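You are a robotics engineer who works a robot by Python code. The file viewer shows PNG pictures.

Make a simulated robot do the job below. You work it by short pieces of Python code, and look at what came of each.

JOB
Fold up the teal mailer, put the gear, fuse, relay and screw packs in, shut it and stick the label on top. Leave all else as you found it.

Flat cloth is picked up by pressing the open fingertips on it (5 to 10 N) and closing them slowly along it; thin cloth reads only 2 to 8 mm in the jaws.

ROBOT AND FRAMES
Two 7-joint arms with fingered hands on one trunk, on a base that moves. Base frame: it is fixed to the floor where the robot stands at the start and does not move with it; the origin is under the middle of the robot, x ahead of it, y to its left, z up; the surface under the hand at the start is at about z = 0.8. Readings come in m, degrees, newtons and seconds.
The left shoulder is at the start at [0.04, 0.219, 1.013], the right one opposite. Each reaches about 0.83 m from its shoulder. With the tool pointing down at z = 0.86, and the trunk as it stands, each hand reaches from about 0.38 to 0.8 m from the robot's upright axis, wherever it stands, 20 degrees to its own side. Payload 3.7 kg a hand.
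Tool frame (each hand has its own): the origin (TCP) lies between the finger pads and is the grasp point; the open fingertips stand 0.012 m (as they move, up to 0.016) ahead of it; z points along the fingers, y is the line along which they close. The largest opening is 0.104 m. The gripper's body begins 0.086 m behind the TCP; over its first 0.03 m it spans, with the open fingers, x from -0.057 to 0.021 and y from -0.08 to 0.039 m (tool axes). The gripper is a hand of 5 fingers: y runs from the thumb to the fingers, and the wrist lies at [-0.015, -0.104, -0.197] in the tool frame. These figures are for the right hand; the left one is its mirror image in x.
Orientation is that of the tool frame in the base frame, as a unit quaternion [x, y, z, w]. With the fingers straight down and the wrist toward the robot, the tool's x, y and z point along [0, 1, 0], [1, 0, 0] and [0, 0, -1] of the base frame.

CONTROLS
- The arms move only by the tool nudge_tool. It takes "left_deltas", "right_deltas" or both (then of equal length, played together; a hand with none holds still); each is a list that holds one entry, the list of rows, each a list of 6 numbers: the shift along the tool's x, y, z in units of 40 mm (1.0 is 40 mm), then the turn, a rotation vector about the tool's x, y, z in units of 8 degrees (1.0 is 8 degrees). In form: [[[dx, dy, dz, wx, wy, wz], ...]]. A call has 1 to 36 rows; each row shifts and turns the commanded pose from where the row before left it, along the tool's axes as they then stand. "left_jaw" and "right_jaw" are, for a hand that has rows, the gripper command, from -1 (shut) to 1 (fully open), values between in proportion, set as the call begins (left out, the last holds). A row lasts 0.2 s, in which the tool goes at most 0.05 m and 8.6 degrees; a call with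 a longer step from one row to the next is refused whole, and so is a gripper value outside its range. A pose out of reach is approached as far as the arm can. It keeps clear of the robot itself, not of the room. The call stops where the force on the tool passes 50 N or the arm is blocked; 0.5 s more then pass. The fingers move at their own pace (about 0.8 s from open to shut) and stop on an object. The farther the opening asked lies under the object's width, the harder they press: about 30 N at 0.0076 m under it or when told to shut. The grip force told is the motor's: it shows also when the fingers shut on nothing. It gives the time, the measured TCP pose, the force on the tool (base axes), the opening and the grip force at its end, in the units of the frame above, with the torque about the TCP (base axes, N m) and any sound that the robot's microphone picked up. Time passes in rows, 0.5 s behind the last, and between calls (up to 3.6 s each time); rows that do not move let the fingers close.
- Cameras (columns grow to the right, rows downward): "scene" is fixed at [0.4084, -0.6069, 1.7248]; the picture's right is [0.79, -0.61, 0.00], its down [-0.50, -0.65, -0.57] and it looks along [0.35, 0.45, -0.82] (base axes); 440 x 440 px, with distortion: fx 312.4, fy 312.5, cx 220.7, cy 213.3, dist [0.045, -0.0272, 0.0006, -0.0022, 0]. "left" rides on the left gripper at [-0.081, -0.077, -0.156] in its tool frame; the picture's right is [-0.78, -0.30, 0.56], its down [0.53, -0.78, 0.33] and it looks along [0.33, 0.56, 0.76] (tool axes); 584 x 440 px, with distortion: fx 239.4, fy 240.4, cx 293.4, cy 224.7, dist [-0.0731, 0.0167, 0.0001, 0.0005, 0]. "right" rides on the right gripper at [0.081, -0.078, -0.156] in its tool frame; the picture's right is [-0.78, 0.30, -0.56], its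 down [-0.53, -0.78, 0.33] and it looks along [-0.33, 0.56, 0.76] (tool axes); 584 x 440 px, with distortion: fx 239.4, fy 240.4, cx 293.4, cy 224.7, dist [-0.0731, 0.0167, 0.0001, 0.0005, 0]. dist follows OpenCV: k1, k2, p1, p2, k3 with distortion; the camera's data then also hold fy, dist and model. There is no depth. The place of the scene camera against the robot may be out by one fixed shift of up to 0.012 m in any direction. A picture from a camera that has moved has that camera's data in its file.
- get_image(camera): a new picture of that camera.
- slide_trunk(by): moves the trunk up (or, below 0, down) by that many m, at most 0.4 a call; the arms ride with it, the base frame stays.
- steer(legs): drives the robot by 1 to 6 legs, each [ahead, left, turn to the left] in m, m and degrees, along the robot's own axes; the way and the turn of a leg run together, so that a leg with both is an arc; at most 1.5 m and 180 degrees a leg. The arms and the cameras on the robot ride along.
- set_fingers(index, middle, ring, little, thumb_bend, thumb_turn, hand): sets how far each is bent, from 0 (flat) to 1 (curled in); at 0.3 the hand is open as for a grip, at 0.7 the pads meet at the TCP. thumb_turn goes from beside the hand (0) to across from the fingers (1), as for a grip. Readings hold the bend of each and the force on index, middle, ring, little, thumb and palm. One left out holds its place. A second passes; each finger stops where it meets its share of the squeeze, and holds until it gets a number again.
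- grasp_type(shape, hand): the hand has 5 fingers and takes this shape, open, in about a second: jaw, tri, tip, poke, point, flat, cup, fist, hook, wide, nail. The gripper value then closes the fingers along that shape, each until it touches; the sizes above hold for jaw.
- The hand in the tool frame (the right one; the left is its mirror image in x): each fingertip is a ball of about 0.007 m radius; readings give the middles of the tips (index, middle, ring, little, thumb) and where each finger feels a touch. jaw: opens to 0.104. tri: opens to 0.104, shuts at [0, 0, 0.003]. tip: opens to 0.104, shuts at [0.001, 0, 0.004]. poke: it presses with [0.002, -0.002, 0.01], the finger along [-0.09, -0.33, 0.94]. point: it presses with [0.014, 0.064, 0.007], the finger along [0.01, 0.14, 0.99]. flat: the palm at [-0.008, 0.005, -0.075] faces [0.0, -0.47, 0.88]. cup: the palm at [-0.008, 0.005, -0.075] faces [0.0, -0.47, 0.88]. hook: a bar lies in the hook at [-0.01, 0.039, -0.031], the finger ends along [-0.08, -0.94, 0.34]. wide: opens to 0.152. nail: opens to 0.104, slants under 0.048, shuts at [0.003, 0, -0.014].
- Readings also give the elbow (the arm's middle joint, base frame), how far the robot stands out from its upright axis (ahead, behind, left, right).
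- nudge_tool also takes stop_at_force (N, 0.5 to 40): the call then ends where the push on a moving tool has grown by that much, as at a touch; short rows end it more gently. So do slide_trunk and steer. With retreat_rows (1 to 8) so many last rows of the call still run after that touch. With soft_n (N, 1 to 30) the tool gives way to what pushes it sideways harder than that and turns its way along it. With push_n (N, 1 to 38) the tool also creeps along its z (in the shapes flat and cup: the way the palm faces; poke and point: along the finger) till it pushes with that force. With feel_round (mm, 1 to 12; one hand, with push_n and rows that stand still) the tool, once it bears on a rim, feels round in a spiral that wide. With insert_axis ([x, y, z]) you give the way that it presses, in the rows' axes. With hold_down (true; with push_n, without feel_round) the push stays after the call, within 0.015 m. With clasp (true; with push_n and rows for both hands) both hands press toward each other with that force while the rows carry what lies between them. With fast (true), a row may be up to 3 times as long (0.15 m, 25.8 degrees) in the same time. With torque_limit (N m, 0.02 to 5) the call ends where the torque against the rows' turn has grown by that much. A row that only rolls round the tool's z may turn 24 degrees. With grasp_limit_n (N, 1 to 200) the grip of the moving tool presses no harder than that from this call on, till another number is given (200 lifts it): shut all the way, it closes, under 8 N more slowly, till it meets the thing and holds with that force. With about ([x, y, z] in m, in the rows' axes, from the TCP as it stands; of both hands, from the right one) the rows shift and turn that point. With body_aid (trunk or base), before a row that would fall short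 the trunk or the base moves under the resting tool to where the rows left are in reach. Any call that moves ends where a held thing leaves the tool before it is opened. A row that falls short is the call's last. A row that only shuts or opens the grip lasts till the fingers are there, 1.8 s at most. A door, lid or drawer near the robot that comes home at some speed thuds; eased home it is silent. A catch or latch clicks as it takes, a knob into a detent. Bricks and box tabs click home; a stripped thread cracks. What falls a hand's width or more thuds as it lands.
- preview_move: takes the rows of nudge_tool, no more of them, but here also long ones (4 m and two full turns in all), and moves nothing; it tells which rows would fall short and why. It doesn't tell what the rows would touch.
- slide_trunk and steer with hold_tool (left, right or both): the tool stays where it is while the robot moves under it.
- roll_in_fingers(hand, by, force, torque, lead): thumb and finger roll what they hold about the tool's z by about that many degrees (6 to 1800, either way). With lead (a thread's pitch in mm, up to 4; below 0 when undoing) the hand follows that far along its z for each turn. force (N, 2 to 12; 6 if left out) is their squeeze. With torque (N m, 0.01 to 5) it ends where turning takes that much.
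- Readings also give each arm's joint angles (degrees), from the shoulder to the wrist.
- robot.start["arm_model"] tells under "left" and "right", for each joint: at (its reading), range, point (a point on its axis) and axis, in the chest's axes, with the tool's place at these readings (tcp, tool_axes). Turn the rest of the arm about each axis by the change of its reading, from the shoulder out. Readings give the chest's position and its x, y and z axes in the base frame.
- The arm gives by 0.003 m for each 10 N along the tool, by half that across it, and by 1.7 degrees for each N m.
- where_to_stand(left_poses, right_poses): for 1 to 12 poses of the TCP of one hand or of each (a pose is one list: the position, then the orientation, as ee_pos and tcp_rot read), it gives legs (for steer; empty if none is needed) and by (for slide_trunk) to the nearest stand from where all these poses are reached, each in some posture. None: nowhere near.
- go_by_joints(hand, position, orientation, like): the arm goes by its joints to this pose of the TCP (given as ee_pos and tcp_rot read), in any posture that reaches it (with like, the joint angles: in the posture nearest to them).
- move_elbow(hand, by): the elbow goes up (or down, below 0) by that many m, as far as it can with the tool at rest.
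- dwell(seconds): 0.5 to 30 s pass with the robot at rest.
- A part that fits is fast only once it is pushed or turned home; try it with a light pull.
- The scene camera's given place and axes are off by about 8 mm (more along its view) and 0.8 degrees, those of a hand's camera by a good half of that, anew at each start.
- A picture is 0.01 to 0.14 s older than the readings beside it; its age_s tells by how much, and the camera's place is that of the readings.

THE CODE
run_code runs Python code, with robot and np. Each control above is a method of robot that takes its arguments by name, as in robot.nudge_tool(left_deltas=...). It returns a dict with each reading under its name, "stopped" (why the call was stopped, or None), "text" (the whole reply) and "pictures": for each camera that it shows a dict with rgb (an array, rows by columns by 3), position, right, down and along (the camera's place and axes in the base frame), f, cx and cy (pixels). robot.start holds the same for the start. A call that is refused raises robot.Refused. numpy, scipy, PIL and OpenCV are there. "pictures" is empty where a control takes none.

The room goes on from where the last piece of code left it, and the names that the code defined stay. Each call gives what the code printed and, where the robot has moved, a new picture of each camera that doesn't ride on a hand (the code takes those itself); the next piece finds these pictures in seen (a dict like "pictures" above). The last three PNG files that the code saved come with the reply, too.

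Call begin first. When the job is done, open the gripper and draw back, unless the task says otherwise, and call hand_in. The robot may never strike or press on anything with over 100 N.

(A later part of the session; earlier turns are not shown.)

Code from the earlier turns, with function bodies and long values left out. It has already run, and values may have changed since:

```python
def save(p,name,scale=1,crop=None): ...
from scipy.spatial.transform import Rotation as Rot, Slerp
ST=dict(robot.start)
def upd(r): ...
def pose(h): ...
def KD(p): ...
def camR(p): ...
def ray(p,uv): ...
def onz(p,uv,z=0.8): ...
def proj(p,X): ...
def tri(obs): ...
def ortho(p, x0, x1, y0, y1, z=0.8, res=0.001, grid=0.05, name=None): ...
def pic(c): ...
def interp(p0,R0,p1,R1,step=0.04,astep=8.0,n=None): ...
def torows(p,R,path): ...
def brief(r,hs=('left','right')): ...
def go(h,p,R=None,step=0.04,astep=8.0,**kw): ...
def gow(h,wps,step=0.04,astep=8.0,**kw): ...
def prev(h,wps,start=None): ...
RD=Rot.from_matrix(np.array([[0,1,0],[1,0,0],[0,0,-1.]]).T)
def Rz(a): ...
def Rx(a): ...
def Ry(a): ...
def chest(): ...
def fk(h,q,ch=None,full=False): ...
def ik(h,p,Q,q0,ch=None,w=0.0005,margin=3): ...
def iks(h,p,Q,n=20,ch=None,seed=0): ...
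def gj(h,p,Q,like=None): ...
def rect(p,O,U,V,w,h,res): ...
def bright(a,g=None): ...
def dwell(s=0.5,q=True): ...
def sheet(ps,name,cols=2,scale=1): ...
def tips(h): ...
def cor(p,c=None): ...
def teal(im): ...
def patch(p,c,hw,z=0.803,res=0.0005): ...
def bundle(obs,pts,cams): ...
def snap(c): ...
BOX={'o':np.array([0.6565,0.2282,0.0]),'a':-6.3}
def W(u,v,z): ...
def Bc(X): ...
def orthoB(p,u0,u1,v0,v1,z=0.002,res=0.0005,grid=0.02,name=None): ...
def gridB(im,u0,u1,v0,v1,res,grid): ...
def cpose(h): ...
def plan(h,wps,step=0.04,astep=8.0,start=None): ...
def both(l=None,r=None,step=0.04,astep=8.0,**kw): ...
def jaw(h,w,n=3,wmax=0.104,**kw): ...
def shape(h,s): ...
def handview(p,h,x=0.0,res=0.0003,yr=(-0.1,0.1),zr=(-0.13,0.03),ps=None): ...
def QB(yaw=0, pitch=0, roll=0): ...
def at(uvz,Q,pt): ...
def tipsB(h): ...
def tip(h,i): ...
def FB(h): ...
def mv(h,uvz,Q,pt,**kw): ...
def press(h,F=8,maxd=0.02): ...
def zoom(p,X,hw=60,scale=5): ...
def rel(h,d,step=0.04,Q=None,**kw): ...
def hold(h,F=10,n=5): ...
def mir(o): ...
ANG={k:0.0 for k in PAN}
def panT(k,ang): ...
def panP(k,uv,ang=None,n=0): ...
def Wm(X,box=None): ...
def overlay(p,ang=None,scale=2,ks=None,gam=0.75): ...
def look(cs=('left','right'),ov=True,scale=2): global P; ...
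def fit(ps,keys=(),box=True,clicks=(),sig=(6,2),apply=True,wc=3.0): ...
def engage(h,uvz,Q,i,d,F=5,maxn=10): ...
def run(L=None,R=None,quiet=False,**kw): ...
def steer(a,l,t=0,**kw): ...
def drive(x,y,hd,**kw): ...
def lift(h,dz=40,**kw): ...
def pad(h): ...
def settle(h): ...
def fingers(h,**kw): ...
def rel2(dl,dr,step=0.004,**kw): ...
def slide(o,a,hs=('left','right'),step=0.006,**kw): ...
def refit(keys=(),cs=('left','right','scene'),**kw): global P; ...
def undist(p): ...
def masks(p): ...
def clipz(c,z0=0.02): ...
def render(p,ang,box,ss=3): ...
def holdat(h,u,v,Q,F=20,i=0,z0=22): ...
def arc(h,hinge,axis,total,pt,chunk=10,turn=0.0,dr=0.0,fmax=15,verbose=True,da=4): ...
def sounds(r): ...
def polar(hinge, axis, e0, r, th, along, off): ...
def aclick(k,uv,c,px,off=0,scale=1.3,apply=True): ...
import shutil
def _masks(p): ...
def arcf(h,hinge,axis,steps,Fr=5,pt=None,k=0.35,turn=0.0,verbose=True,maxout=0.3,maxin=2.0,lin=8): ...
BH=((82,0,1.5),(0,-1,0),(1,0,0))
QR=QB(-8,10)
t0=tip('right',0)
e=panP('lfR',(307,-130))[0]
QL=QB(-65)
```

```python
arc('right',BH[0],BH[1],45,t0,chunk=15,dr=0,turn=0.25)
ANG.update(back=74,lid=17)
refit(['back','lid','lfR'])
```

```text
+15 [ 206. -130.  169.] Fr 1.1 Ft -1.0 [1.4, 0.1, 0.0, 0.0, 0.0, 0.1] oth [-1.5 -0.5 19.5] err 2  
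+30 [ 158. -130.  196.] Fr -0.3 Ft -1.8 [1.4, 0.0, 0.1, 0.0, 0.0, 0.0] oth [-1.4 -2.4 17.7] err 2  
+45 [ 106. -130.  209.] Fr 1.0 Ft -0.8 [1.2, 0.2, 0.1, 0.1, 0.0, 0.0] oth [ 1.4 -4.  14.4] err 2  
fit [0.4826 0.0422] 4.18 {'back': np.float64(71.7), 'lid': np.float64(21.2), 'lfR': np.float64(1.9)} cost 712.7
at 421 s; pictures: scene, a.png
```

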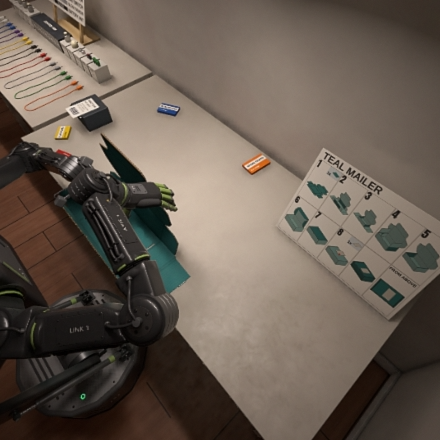

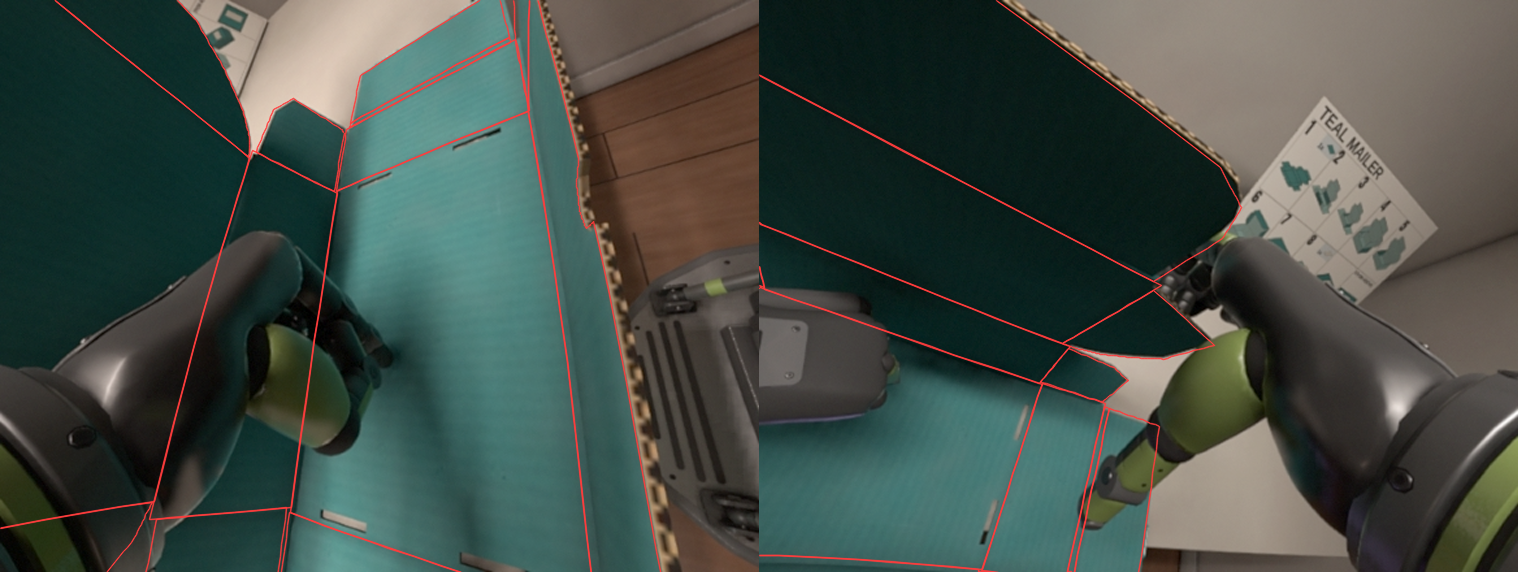

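```python
arc('right',BH[0],BH[1],-48,t0,chunk=16,dr=3,turn=0.25)
ANG.update(back=42,lid=5)
refit(['back','lid'])
print(panP('lfR',(307,-130)),tipsB('right')[0])
```

```text
+-16 [ 161. -129.  196.] Fr 0.2 Ft -0.2 [0.8, 0.0, 0.1, 0.0, 0.0, 0.0] oth [-0.6 -1.2 20. ] err 1  
+-32 [ 212. -129.  167.] Fr 1.0 Ft -1.3 [0.6, 0.1, 0.0, 0.0, 0.0, 0.0] oth [-1.4  0.8 19.6] err 1  
+-48 [ 254. -129.  126.] Fr -0.2 Ft 0.2 [0.0, 0.1, 0.1, 0.0, 0.1, 0.0] oth [-4.6  4.1 22.2] err 2  
fit [0.4819 0.0436] 4.12 {'back': np.float64(32.6), 'lid': np.float64(9.5)} cost 608.8
[[ 256.5334 -129.992   142.3388]] [ 253.2 -130.6  124.2]
at 426 s; pictures: scene, a.png
```

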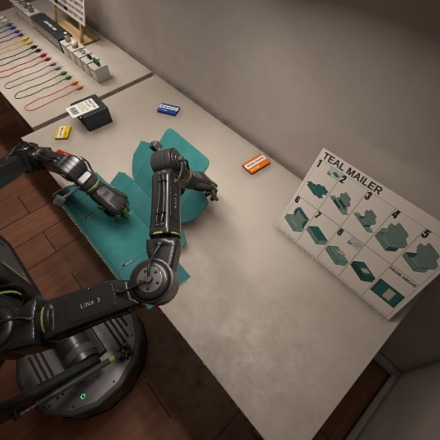

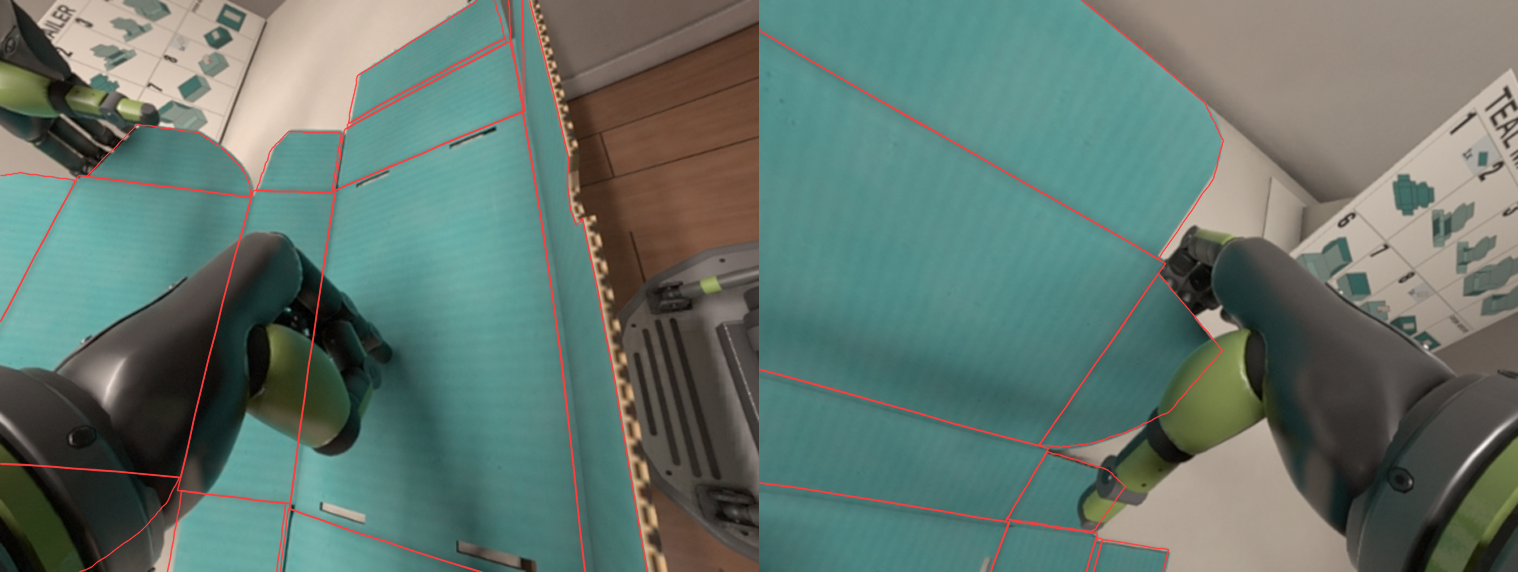

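```python
rel('right',(30,-10,0),step=0.01,quiet=True); rel('right',(0,-120,20),quiet=True)
lift('left',25); lift('left',100)
shape('right','point'); fingers('right',index=0.0); shape('left','flat'); settle('left')
print(ST['right_fingertips'],ST['left_fingertips'],ST['left_bend'])
for dx in(-0.06,-0.12):
    ch=(chest()[0]+[dx,0,0],chest()[1])
    for h,t in(('left',at((-20,15,9),QB(-90,-8),tip('left',1))),('right',at((178,-95,55),QB(85,-10),tip('right',0))),('right',at((90,-95,112),QB(85,-10),tip('right',0))),('right',at((30,-95,99),QB(85,-10),tip('right',0)))):
        q,e=ik(h,*t,ST[h+'_joint angles'],ch); print(h,q.round(),round(e,4),fk(h,q,ch,True)[2][[3,5]].ravel())
```

```text
[[0.0125, 0.0961, -0.0251], [-0.0094, -0.0071, -0.0576], [-0.0245, -0.01, -0.0606], [-0.0358, -0.0104, -0.0654], [0.018, 0.0298, -0.0256]] [[-0.0121, 0.0965, -0.0248], [0.0109, 0.1054, -0.0187], [0.0322, 0.0982, -0.0235], [0.0553, 0.0761, -0.0353], [-0.0406, 0.0564, -0.0465]] [0.01, 0.01, 0.0, 0.0, 0.32, 0.0]
left [ 48.  46. -47. 110.  96. -73. -42.] 0.0 [0.2335 0.4728 0.8777 0.4482 0.2895 0.9576]
right [ 75.  28. -53.  41. 104. -87. -75.] 0.0 [ 0.4015 -0.3059  0.9569  0.6903 -0.2661  0.9908]
right [ 71.  45. -52.  78. 110. -84. -55.] 0.0 [ 0.3518 -0.392   0.953   0.6025 -0.2725  1.0478]
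right [ 67.  56. -54.  95. 114. -76. -50.] 0.0 [ 0.3096 -0.4354  0.9533  0.5427 -0.2768  1.0348]
left [ 53.  38. -47.  94.  96. -78. -48.] 0.0 [0.2106 0.441  0.8761 0.4482 0.2894 0.9576]
right [ 86.  15. -73.   8. 120. -85. -93.] 0.0228 [ 0.3648 -0.2317  1.0053  0.6564 -0.263   0.993 ]
right [ 77.  34. -52.  55. 106. -89. -65.] 0.0 [ 0.3284 -0.3407  0.9682  0.6025 -0.2725  1.0478]
right [ 69.  46. -52.  78. 110. -83. -56.] 0.0 [ 0.2883 -0.3946  0.948   0.5427 -0.2768  1.0348]
at 437 s; pictures: scene
```

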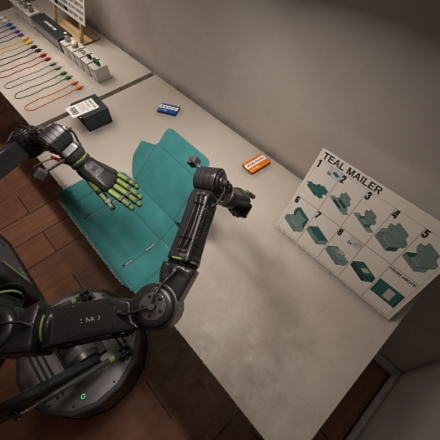

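```python
fingers('right',thumb_bend=1.0,thumb_turn=1.0); print(ST['right_fingertips'])
t0=tip('right',0); l1=tip('left',1)
QL=QB(-90,-14); QR=QB(85,-10)
both(at((0,60,140),QB(-75,0),l1),at((230,-290,150),QB(30,0),t0),quiet=True)
drive(0.05,0.01,4.6)
both(at((-22,25,100),QL,l1),at((182,-230,90),QR,t0))
refit(['back','lid'])
```

```text
[[0.0125, 0.0961, -0.0251], [-0.0094, -0.0071, -0.0576], [-0.0245, -0.01, -0.0606], [-0.0358, -0.0104, -0.0654], [0.0103, 0.0362, -0.034]]
base [0.0518, 0.0119, 4.7] None
t=443.6 stop=None
  l p=[0.4391 0.1649 0.8583] F=[-0.5, -0.1, -0.1] w=0.0960 ff=[0.0, 0.1, 0.0, 0.0, 0.0, 0.0]
  r p=[ 0.6858 -0.2661  0.8554] F=[-0.2, 0.6, 0.0] w=0.0452 ff=[0.1, 0.1, 0.0, 0.0, 0.0, 0.0]
  err left [-0.0012  0.0012  0.0009] 0.2 [ 53.  50. -38. 111. 107. -78. -38.]
  err right [-0.0053 -0.0029  0.0058] 4.4 [ 90.  28. -64.  12. 111. -99. -92.]
fit [0.4784 0.0425] 4.18 {'back': np.float64(32.4), 'lid': np.float64(9.4)} cost 233.9
at 444 s; pictures: scene, a.png
```

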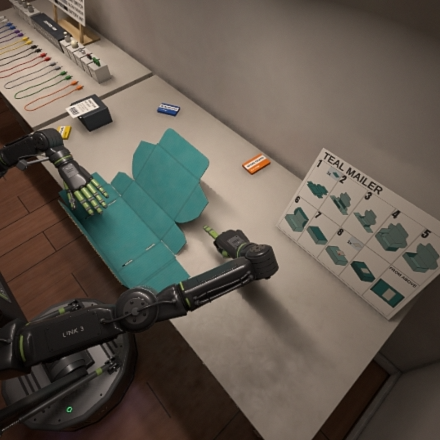

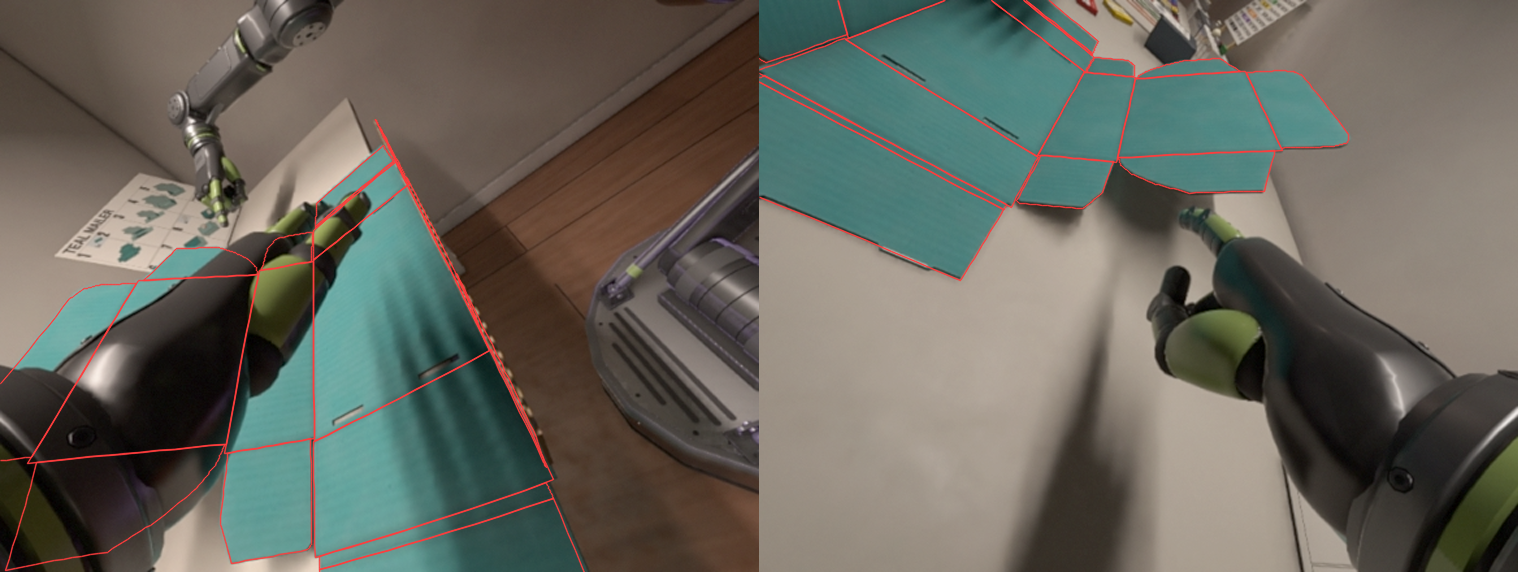

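```python
QL=QB(-90,-14)
mv('left',(-20,25,16),QL,l1,step=0.02,quiet=True)
for k in range(14):
    rel('left',(0,0,-2),quiet=True)
    if FB('left')[2]>16: break
print(k,FB('left'),ST['left_finger forces'],tipsB('left'))
c=panP('lid',(190,-95),n=-14)[0]; print(c)
QR=QB(78,-8)
gow('right',[at(c+[-8,-125,0],QR,t0),at(c,QR,t0)+(0.015,)])
look()
```

```text
13 [-0.9  0.7 16.7] [4.4, 9.8, 2.8, 0.0, 0.0, 0.1] [[-40.4  36.8   7.4]
 [-17.1  26.    7.1]
 [  4.   35.3   7.2]
 [ 26.6  59.3  11.6]
 [-69.6  80.4  15.7]]
[179.5477 -95.      52.8699]
t=456.9 stop=None
  r p=[ 0.6668 -0.1332  0.8151] F=[0.8, -2.9, -0.5] w=0.0443 ff=[0.0, 0.0, 0.0, 0.1, 0.0, 2.9]
  err right [ 0.0025 -0.0015 -0.0005] 0.3 [ 76.  35. -64.  56. 110. -76. -63.]
at 457 s; pictures: scene, left.png, right.png
```

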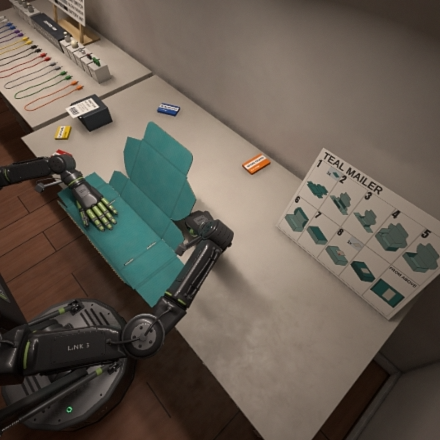

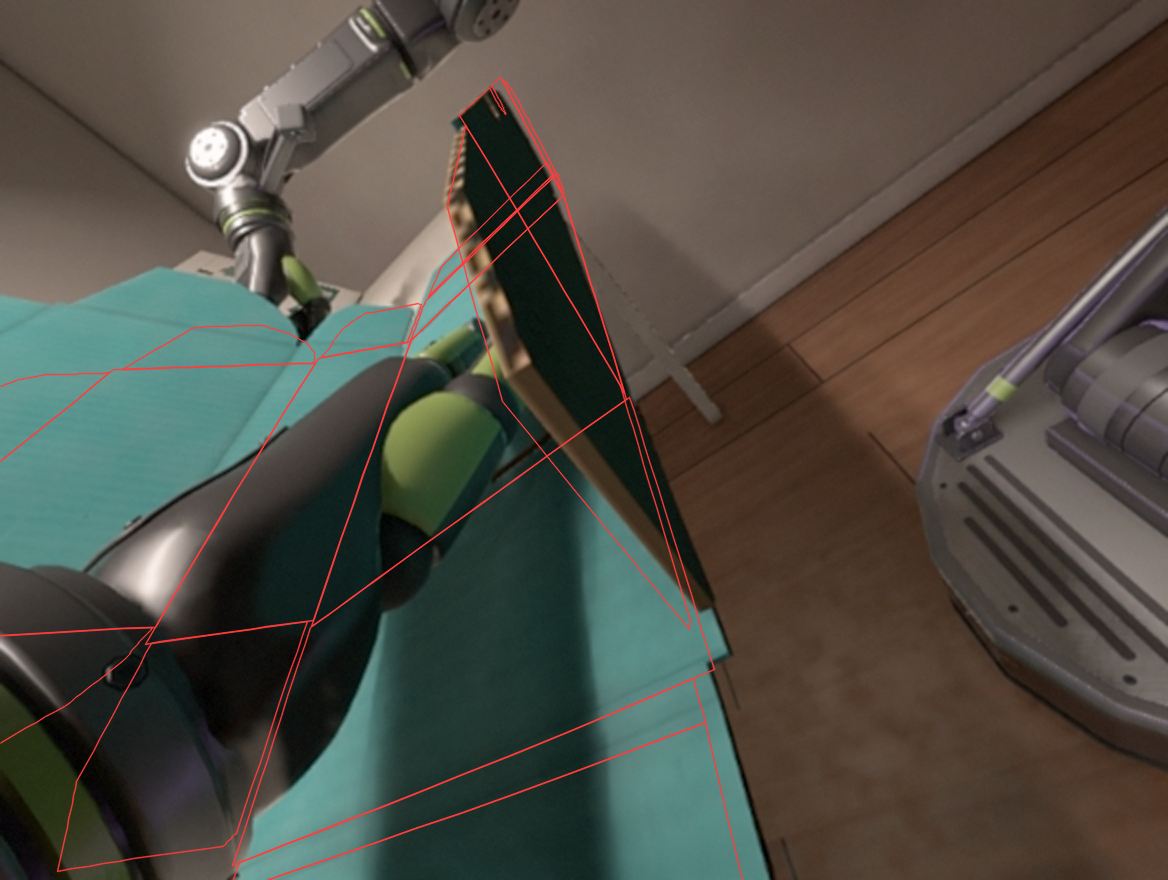

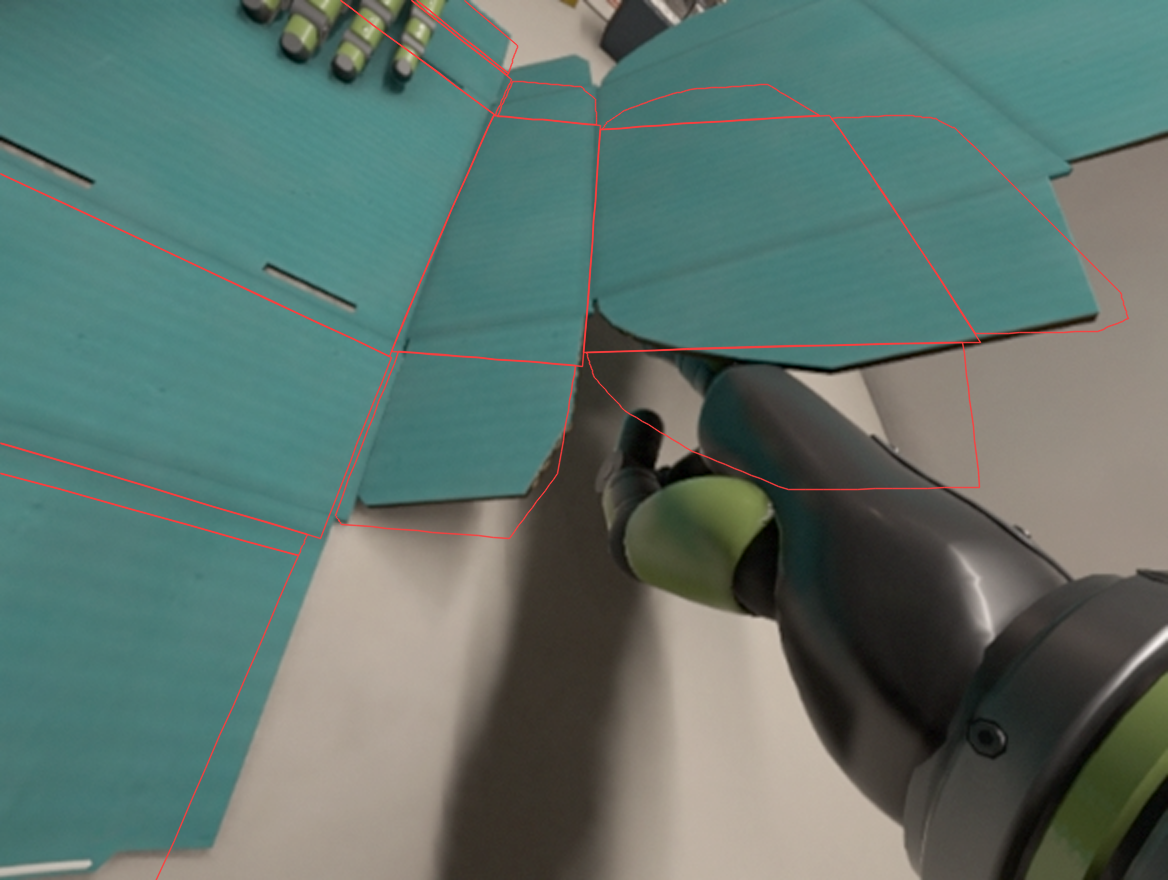

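```python
rel('right',(15,-45,0),step=0.01)
BOX['a']=6; ANG.update(back=38,lid=9)
refit(['back','lid','front'])
def Qs(th,yaw=88,pitch=-15): return Rz(BOX['a'])*Ry(-(th-90))*Rz(yaw)*Ry(pitch)*RD
for th in(45,60,90,125):
    c=polar(*BH,108,th,(0,-95,0),13); t=at(c,Qs(th),t0); q,e=ik('right',*t,ST['right_joint angles']); print(th,c,q.round(),round(e,4),fk('right',q,full=True)[2][[3,5]].ravel())
```

```text
t=458.5 stop=None
  r p=[ 0.6818 -0.1747  0.8152] F=[0.7, 0.2, 0.0] w=0.0452 ff=[0.1, 0.1, 0.1, 0.0, 0.0, 0.0]
  err right [-0.0007  0.0008 -0.0004] 0.3 [ 78.  34. -62.  45. 110. -82. -71.]
fit [0.4797 0.0452] 5.61 {'back': np.float64(35.4), 'lid': np.float64(8.6), 'front': np.float64(79.3)} cost 198.8
45 [167.5599 -95.      68.6751] [  84.   14.  -84.    8.  139. -109.  -62.] 0.0444 [ 0.4224 -0.2398  0.9842  0.7131 -0.2694  0.9563]
60 [147.2583 -95.      88.5307] [  86.   14.  -75.    8.  128. -109.  -71.] 0.0122 [ 0.4236 -0.2386  0.9982  0.7153 -0.2671  0.9833]
90 [ 95.  -95.  109.5] [ 74.  42. -59.  70. 118. -82. -64.] 0.0 [ 0.3633 -0.3875  0.9564  0.626  -0.2761  1.025 ]
125 [ 30.7027 -95.      97.4249] [ 59.  63. -53. 107. 111. -49. -77.] 0.0 [ 0.2708 -0.4713  0.9442  0.4932 -0.2892  1.0032]
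at 459 s; pictures: scene, a.png
```

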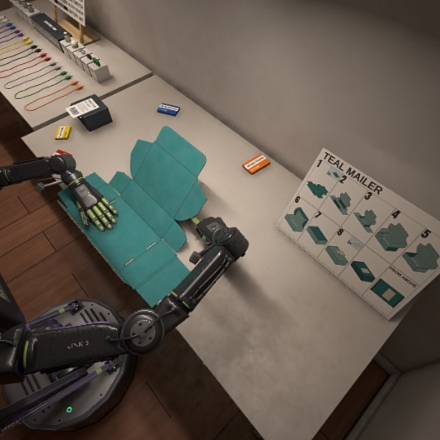

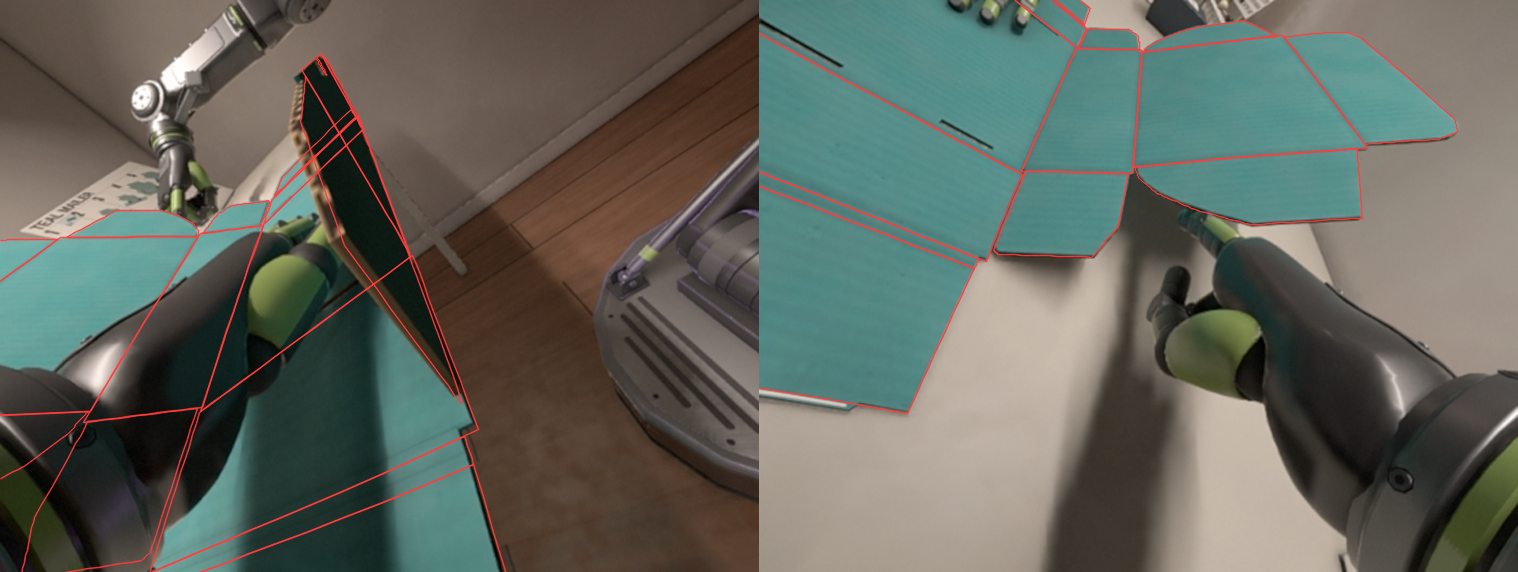

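```python
def stat(tag=''): print(tag,'L',FB('left'),ST['left_finger forces'],'R',FB('right'),ST['right_finger forces'],ST['stopped'] or '',sounds(ST))
for th,r_,v,off,Q in((48,120,-140,22,Qs(85,80,-14)),(62,118,-130,18,Qs(80,83)),(80,112,-112,9,Qs(88,88)),(98,108,-100,3,Qs(108,88))):
    mv('right',polar(*BH,r_,th,(0,v,0),off),Q,t0,step=0.01,astep=5,quiet=True); stat(th)
    if np.linalg.norm(FB('right'))>7: break
ANG.update(back=th,lid=14)
refit(['back','lid','lfR'])
```

```text
48 L [ 2.   0.9 17.2] [2.3, 13.7, 1.4, 0.0, 0.0, 0.1] R [0.9 0.7 1.2] [0.5, 0.0, 0.1, 0.0, 0.0, 0.1]  
62 L [ 1.7  0.3 18.4] [2.1, 15.0, 0.9, 0.0, 0.1, 0.1] R [ 0.5 -0.6 -0.6] [1.3, 0.0, 0.0, 0.0, 0.1, 0.0]  
80 L [ 1.8 -0.2 17.3] [2.2, 15.3, 0.9, 0.0, 0.0, 0.1] R [ 1.6  0.3 -1.8] [1.7, 0.1, 0.0, 0.1, 0.0, 0.0]  
98 L [ 1.9 -0.1 17.7] [1.3, 15.9, 0.2, 0.0, 0.0, 0.1] R [ 2.7 -1.6  0.1] [1.3, 0.1, 0.0, 0.0, 0.0, 0.5]  
fit [0.4802 0.0449] 5.46 {'back': np.float64(102.2), 'lid': np.float64(7.7), 'lfR': np.float64(5.5)} cost 240.4
at 466 s; pictures: scene, a.png
```

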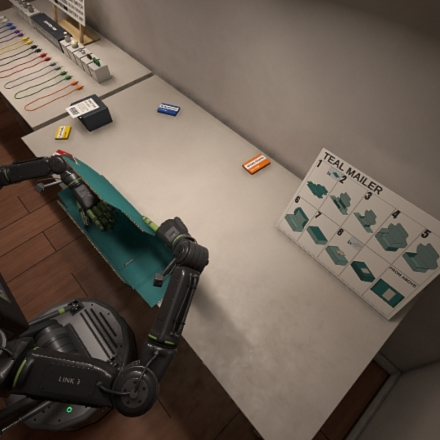

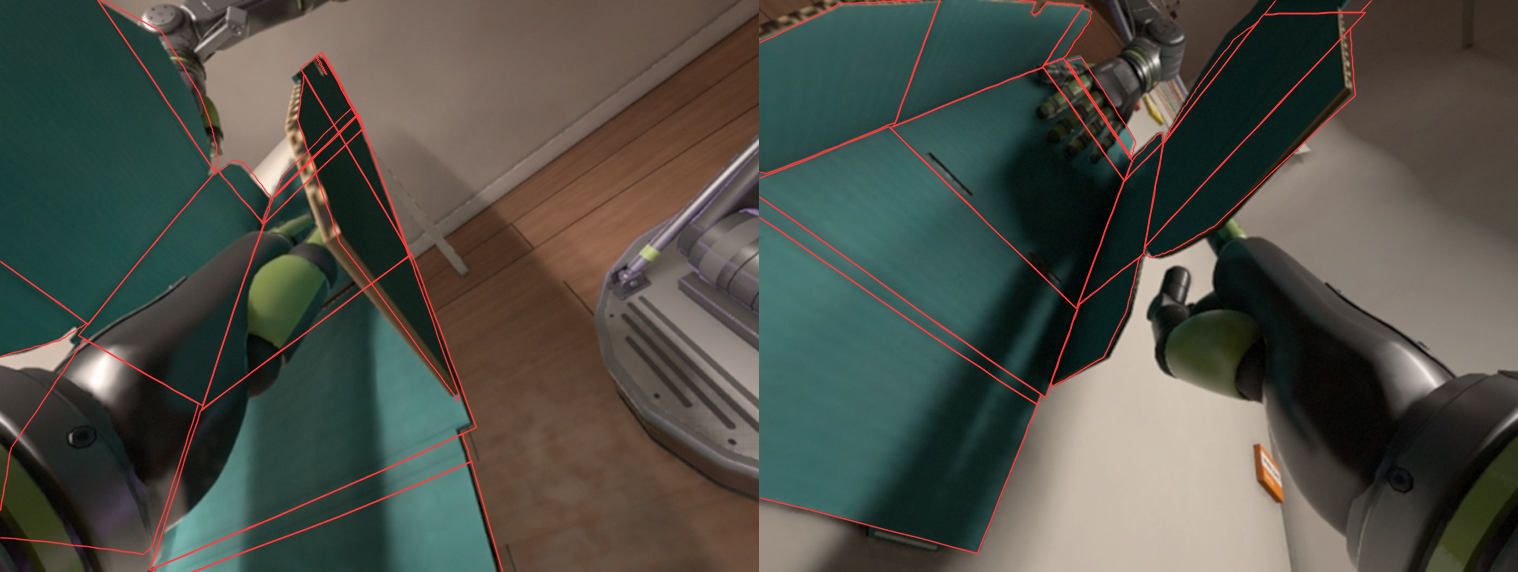

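```python
for k in range(2):
    arc('right',BH[0],BH[1],11.5,t0,chunk=12,turn=1.0); stat()
ANG.update(back=124,lid=9)
refit(['back','lid']); shutil.copy('a.png','b.png')
dwell(1.5)
arc('right',BH[0],BH[1],-45,t0,chunk=23,turn=1.0); dwell(2)
ANG.update(back=90,lid=7,lfR=2)
refit(['back','lid','lfR'])
```

```text
+12 [ 49. -99. 104.] Fr -0.5 Ft -2.4 [1.8, 0.0, 0.1, 0.0, 0.1, 0.0] oth [ 1.5  0.8 17.6] err 1  
 L [ 1.5  0.8 17.6] [0.1, 16.1, 1.0, 0.0, 0.0, 0.0] R [2.4 0.2 0.3] [1.8, 0.0, 0.1, 0.0, 0.1, 0.0]  
+12 [ 29. -99.  96.] Fr -0.6 Ft -2.2 [2.1, 0.0, 0.0, 0.1, 0.0, 0.1] oth [ 1.3  1.2 18. ] err 2  
 L [ 1.3  1.2 18. ] [1.4, 15.4, 1.0, 0.0, 0.0, 0.0] R [ 2.2 -0.4  0.5] [2.1, 0.0, 0.0, 0.1, 0.0, 0.1]  
fit [0.4779 0.0449] 5.87 {'back': np.float64(119.1), 'lid': np.float64(14.3)} cost 182.1
+-22 [  70. -100.  108.] Fr 0.1 Ft 0.2 [0.2, 0.0, 0.1, 0.0, 0.0, 0.0] oth [ 2.2 -0.9 17.1] err 3  
+-45 [ 112. -100.  105.] Fr -0.8 Ft 0.4 [0.0, 0.1, 0.0, 0.0, 0.0, 0.0] oth [ 1.8 -0.2 18.8] err 2  
fit [0.4791 0.0435] 5.9 {'back': np.float64(88.9), 'lid': np.float64(9.9), 'lfR': np.float64(2.6)} cost 197.0
at 476 s; pictures: scene, b.png, a.png
```

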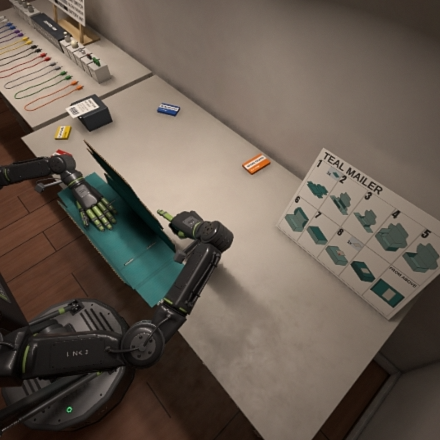

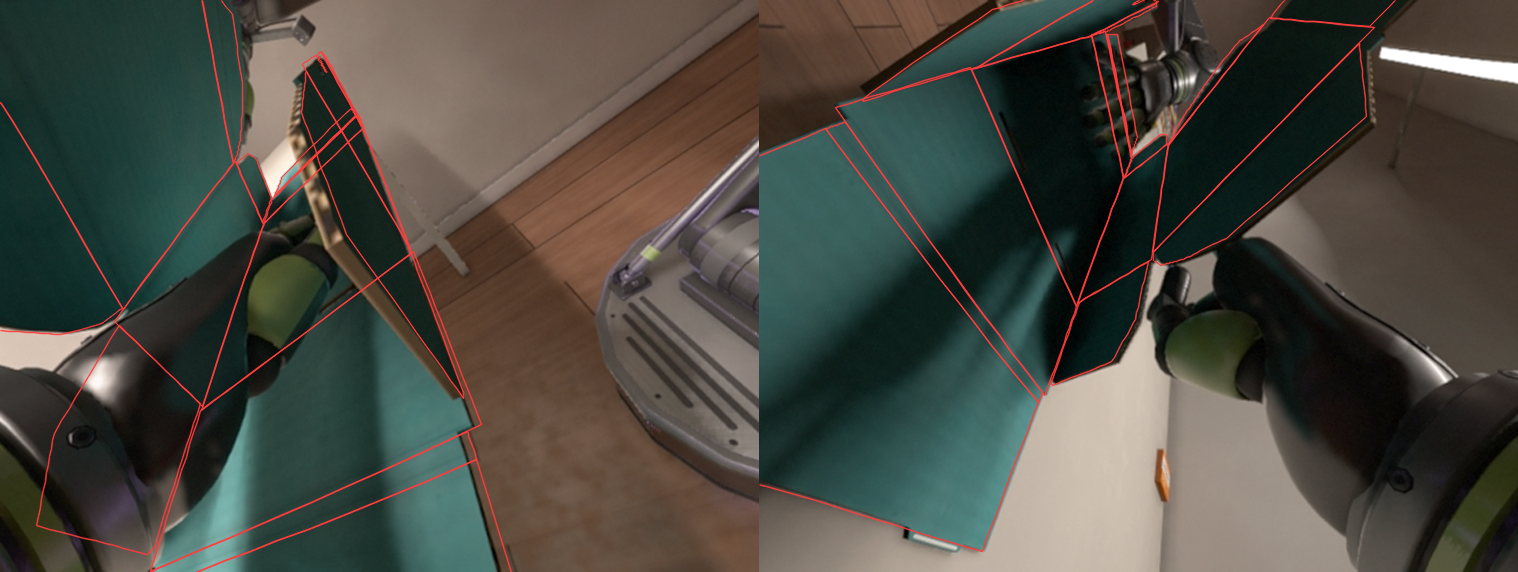

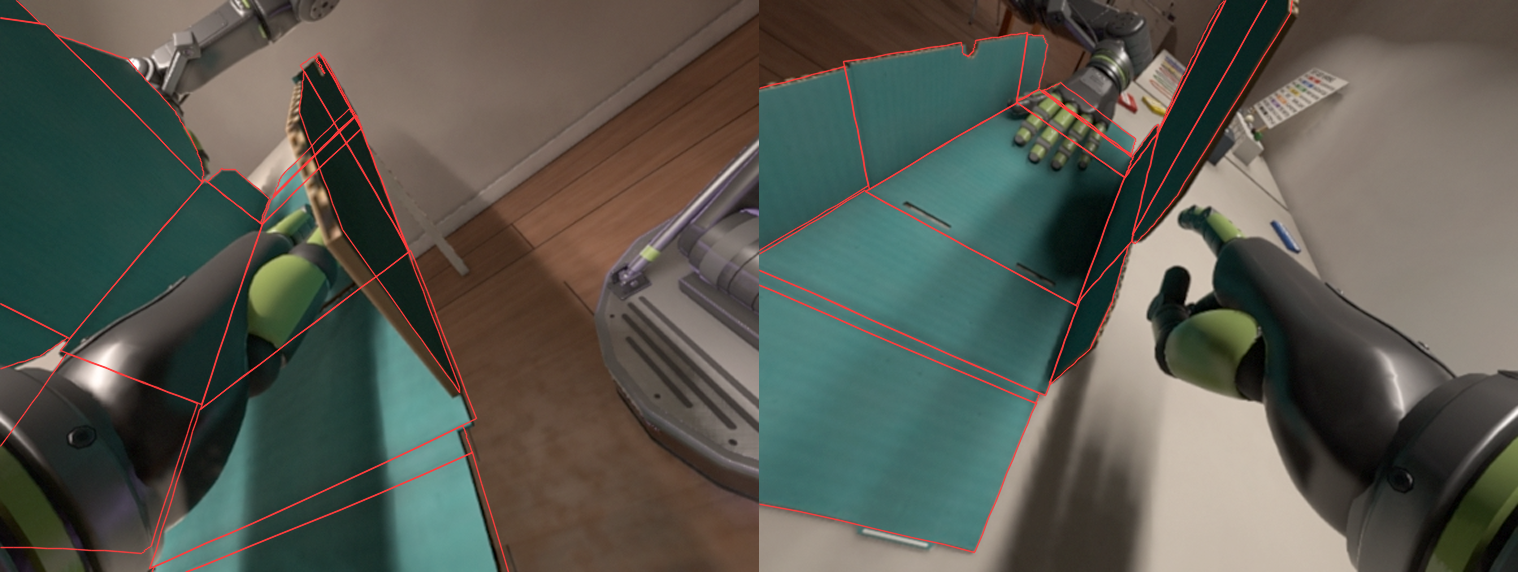

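```python
rel('right',(0,-130,20),step=0.02,quiet=True)
shape('right','jaw'); jaw('right',0.05,quiet=True)
def Qm(y,z):
    y=np.array(y,float);z=np.array(z,float);z/=np.linalg.norm(z);y-=z*(y@z);y/=np.linalg.norm(y)
    return Rz(BOX['a'])*Rot.from_matrix(np.stack([np.cross(y,z),y,z],1))
def nrm(k): return panT(k,ANG)[0][:,2]
g=panP('lfR',(250,-150))[0]; QR=Qm(-nrm('lfR'),panT('lfR',ANG)[0][:,1]); O=np.zeros(3)
print(g)
q=ST['right_joint angles']
LH=panP('lid',(160,0))[0]
for X,Q in((g+[0,-90,0],QR),(g,QR),(LH+Ry(38).apply(g-LH),Rz(BOX['a'])*Ry(38)*Rz(-BOX['a'])*QR)):
    q,e=ik('right',*at(X,Q,O),q); print(q.round(),round(e,4),fk('right',q,full=True)[2][[3,5]].ravel())
prev('right',[at(g+[0,-90,0],QR,O),at(g,QR,O)]);
```

```text
[  68.2245 -149.9634  168.1924]
[ 29.  68. -27. 100. 161. -33.  -3.] 0.0 [ 0.2081 -0.4913  0.9079  0.4823 -0.3907  0.9371]
[ 40.  63. -42. 110. 153. -16.   3.] 0.0 [ 0.2396 -0.4756  0.902   0.4731 -0.3012  0.9371]
[ 74.  61. -71.  97. 123. -32.  71.] 0.0 [ 0.2946 -0.4617  0.9716  0.5341 -0.2949  1.0021]
every row is in reach
right fingertips at the last pose, as now bent (base frame): [[0.594, -0.093, 0.979], [0.596, -0.092, 0.963], [0.6, -0.096, 0.946], [0.604, -0.108, 0.932], [0.53, -0.097, 0.964]]
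at 481 s; pictures: scene
```

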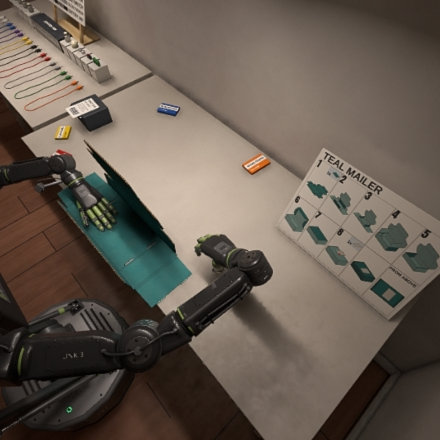

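```python
gow('right',[at(g+[0,-90,0],QR,O)]); 
refit(['back','lid']); g=panP('lfR',(250,-150))[0]; LH=panP('lid',(160,0))[0]; QR=Qm(-nrm('lfR'),panT('lfR',ANG)[0][:,1])
gow('right',[at(g,QR,O)+(0.015,)],quiet=True)
jaw('right',0.0,n=6,grasp_limit_n=10); print(ST['right_moment'])
for k in range(3):
    arc('right',LH,(0,1,0),11,O,chunk=12,turn=1.0); print(ST['right_moment'])
ANG['lid']-=30
refit(['back','lid'])
```

```text
t=484.2 stop=None
  r p=[ 0.571  -0.1885  0.968 ] F=[0.2, 0.8, 0.3] w=0.0506 ff=[0.0, 0.1, 0.0, 0.1, 0.0, 0.1]
  err right [-0.0007 -0.0004 -0.0012] 0.3 [ 22.  59. -12. 100. 142. -38.  11.]
fit [0.4788 0.0437] 6.36 {'back': np.float64(86.2), 'lid': np.float64(13.6)} cost 664.4
t=489.9 stop=None
  r p=[ 0.5651 -0.0972  0.9679] F=[0.9, 1.2, 1.1] w=0.0000 ff=[7.5, 0.7, 2.9, 0.6, 11.3, 0.0]
  err right [-0.0001  0.0003 -0.0008] 0.5 [ 30.  55. -26. 108. 130. -23.  20.]
[0.01, -0.09, -0.01]
+11 [  87. -150.  169.] Fr -2.1 Ft 2.2 [4.8, 1.1, 3.8, 1.8, 10.4, 0.0] oth [ 1.7  0.8 18.4] err 2  
[-0.02, -0.19, 0.02]
+11 [ 105. -150.  168.] Fr -0.5 Ft 0.5 [4.7, 1.2, 5.5, 2.0, 11.7, 0.0] oth [ 1.9  0.7 17.8] err 2  
[-0.03, -0.22, 0.04]
+11 [ 121. -150.  163.] Fr 0.4 Ft 1.7 [3.6, 0.7, 5.5, 3.2, 11.2, 0.0] oth [ 1.4  1.7 17.8] err 2  
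[-0.01, -0.33, 0.03]
fit [0.4789 0.0453] 5.31 {'back': np.float64(81.6), 'lid': np.float64(-10.0)} cost 310.2
at 493 s; pictures: scene, a.png
```

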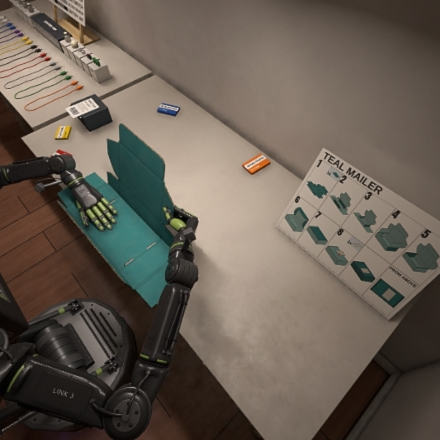

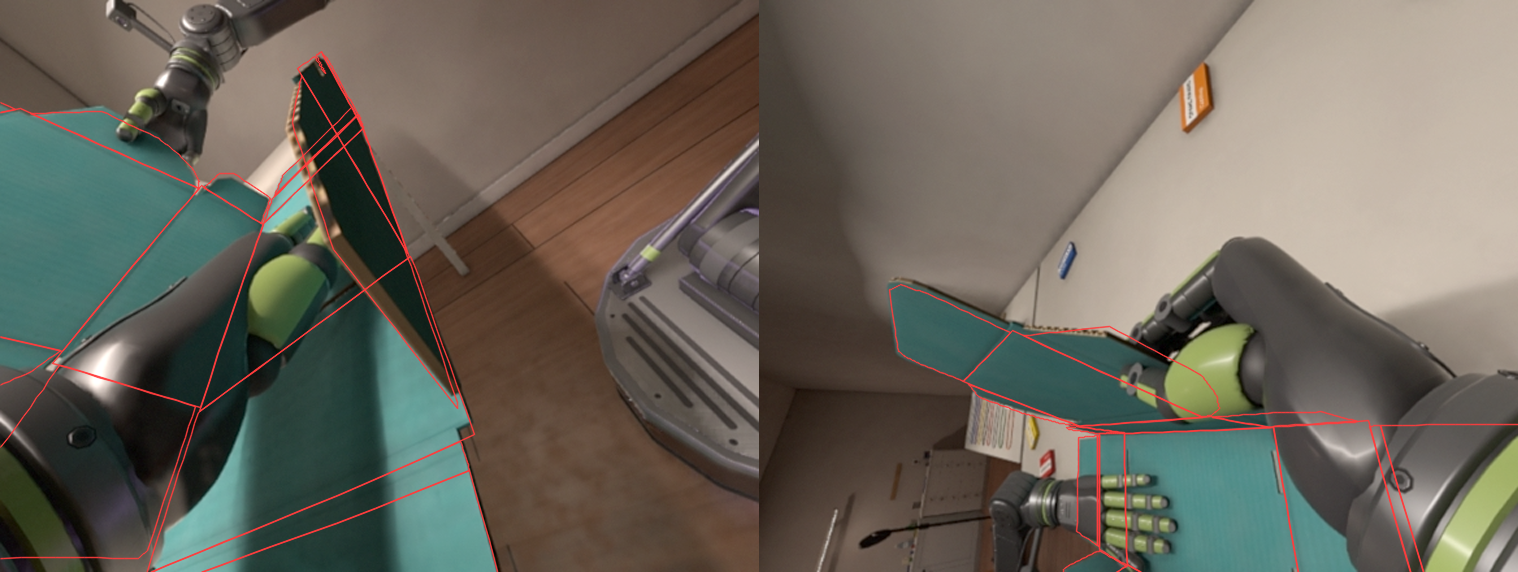

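```python
rel('right',(-7,0,0),step=0.004,quiet=True)
LH=np.array([86,0,79.5])
for k in range(2):
    arc('right',LH,(0,1,0),10,O,chunk=12,turn=1.0); print(ST['right_moment'])
ANG.update(back=88,lid=-32)
refit(['back','lid']); shutil.copy('a.png','b.png')
dwell(2)
arc('right',LH,(0,1,0),-20,O,chunk=20,turn=1.0); print(ST['right_moment'])
jaw('right',0.07,n=4,quiet=True); dwell(1)
ANG.update(back=87,lid=-10)
refit(['back','lid','lfR'])
```

```text
+10 [ 131. -149.  156.] Fr 6.0 Ft 0.3 [2.9, 0.7, 5.6, 4.1, 11.6, 0.0] oth [ 1.7  0.4 17.8] err 2  
[-0.01, -0.3, 0.05]
+10 [ 143. -149.  147.] Fr 7.8 Ft 0.2 [2.3, 0.6, 5.5, 5.2, 12.5, 0.0] oth [ 1.1 -0.2 18. ] err 4  
[0.05, -0.34, 0.06]
fit [0.4814 0.0429] 5.73 {'back': np.float64(85.6), 'lid': np.float64(-31.6)} cost 365.9
+-20 [ 113. -148.  162.] Fr 2.7 Ft 0.2 [4.8, 0.9, 3.6, 2.0, 10.6, 0.1] oth [-0.5 -0.8 17.8] err 1  
[-0.05, -0.17, 0.03]
fit [0.4824 0.0429] 6.02 {'back': np.float64(87.1), 'lid': np.float64(-13.9), 'lfR': np.float64(1.2)} cost 212.8
at 503 s; pictures: scene, b.png, a.png
```

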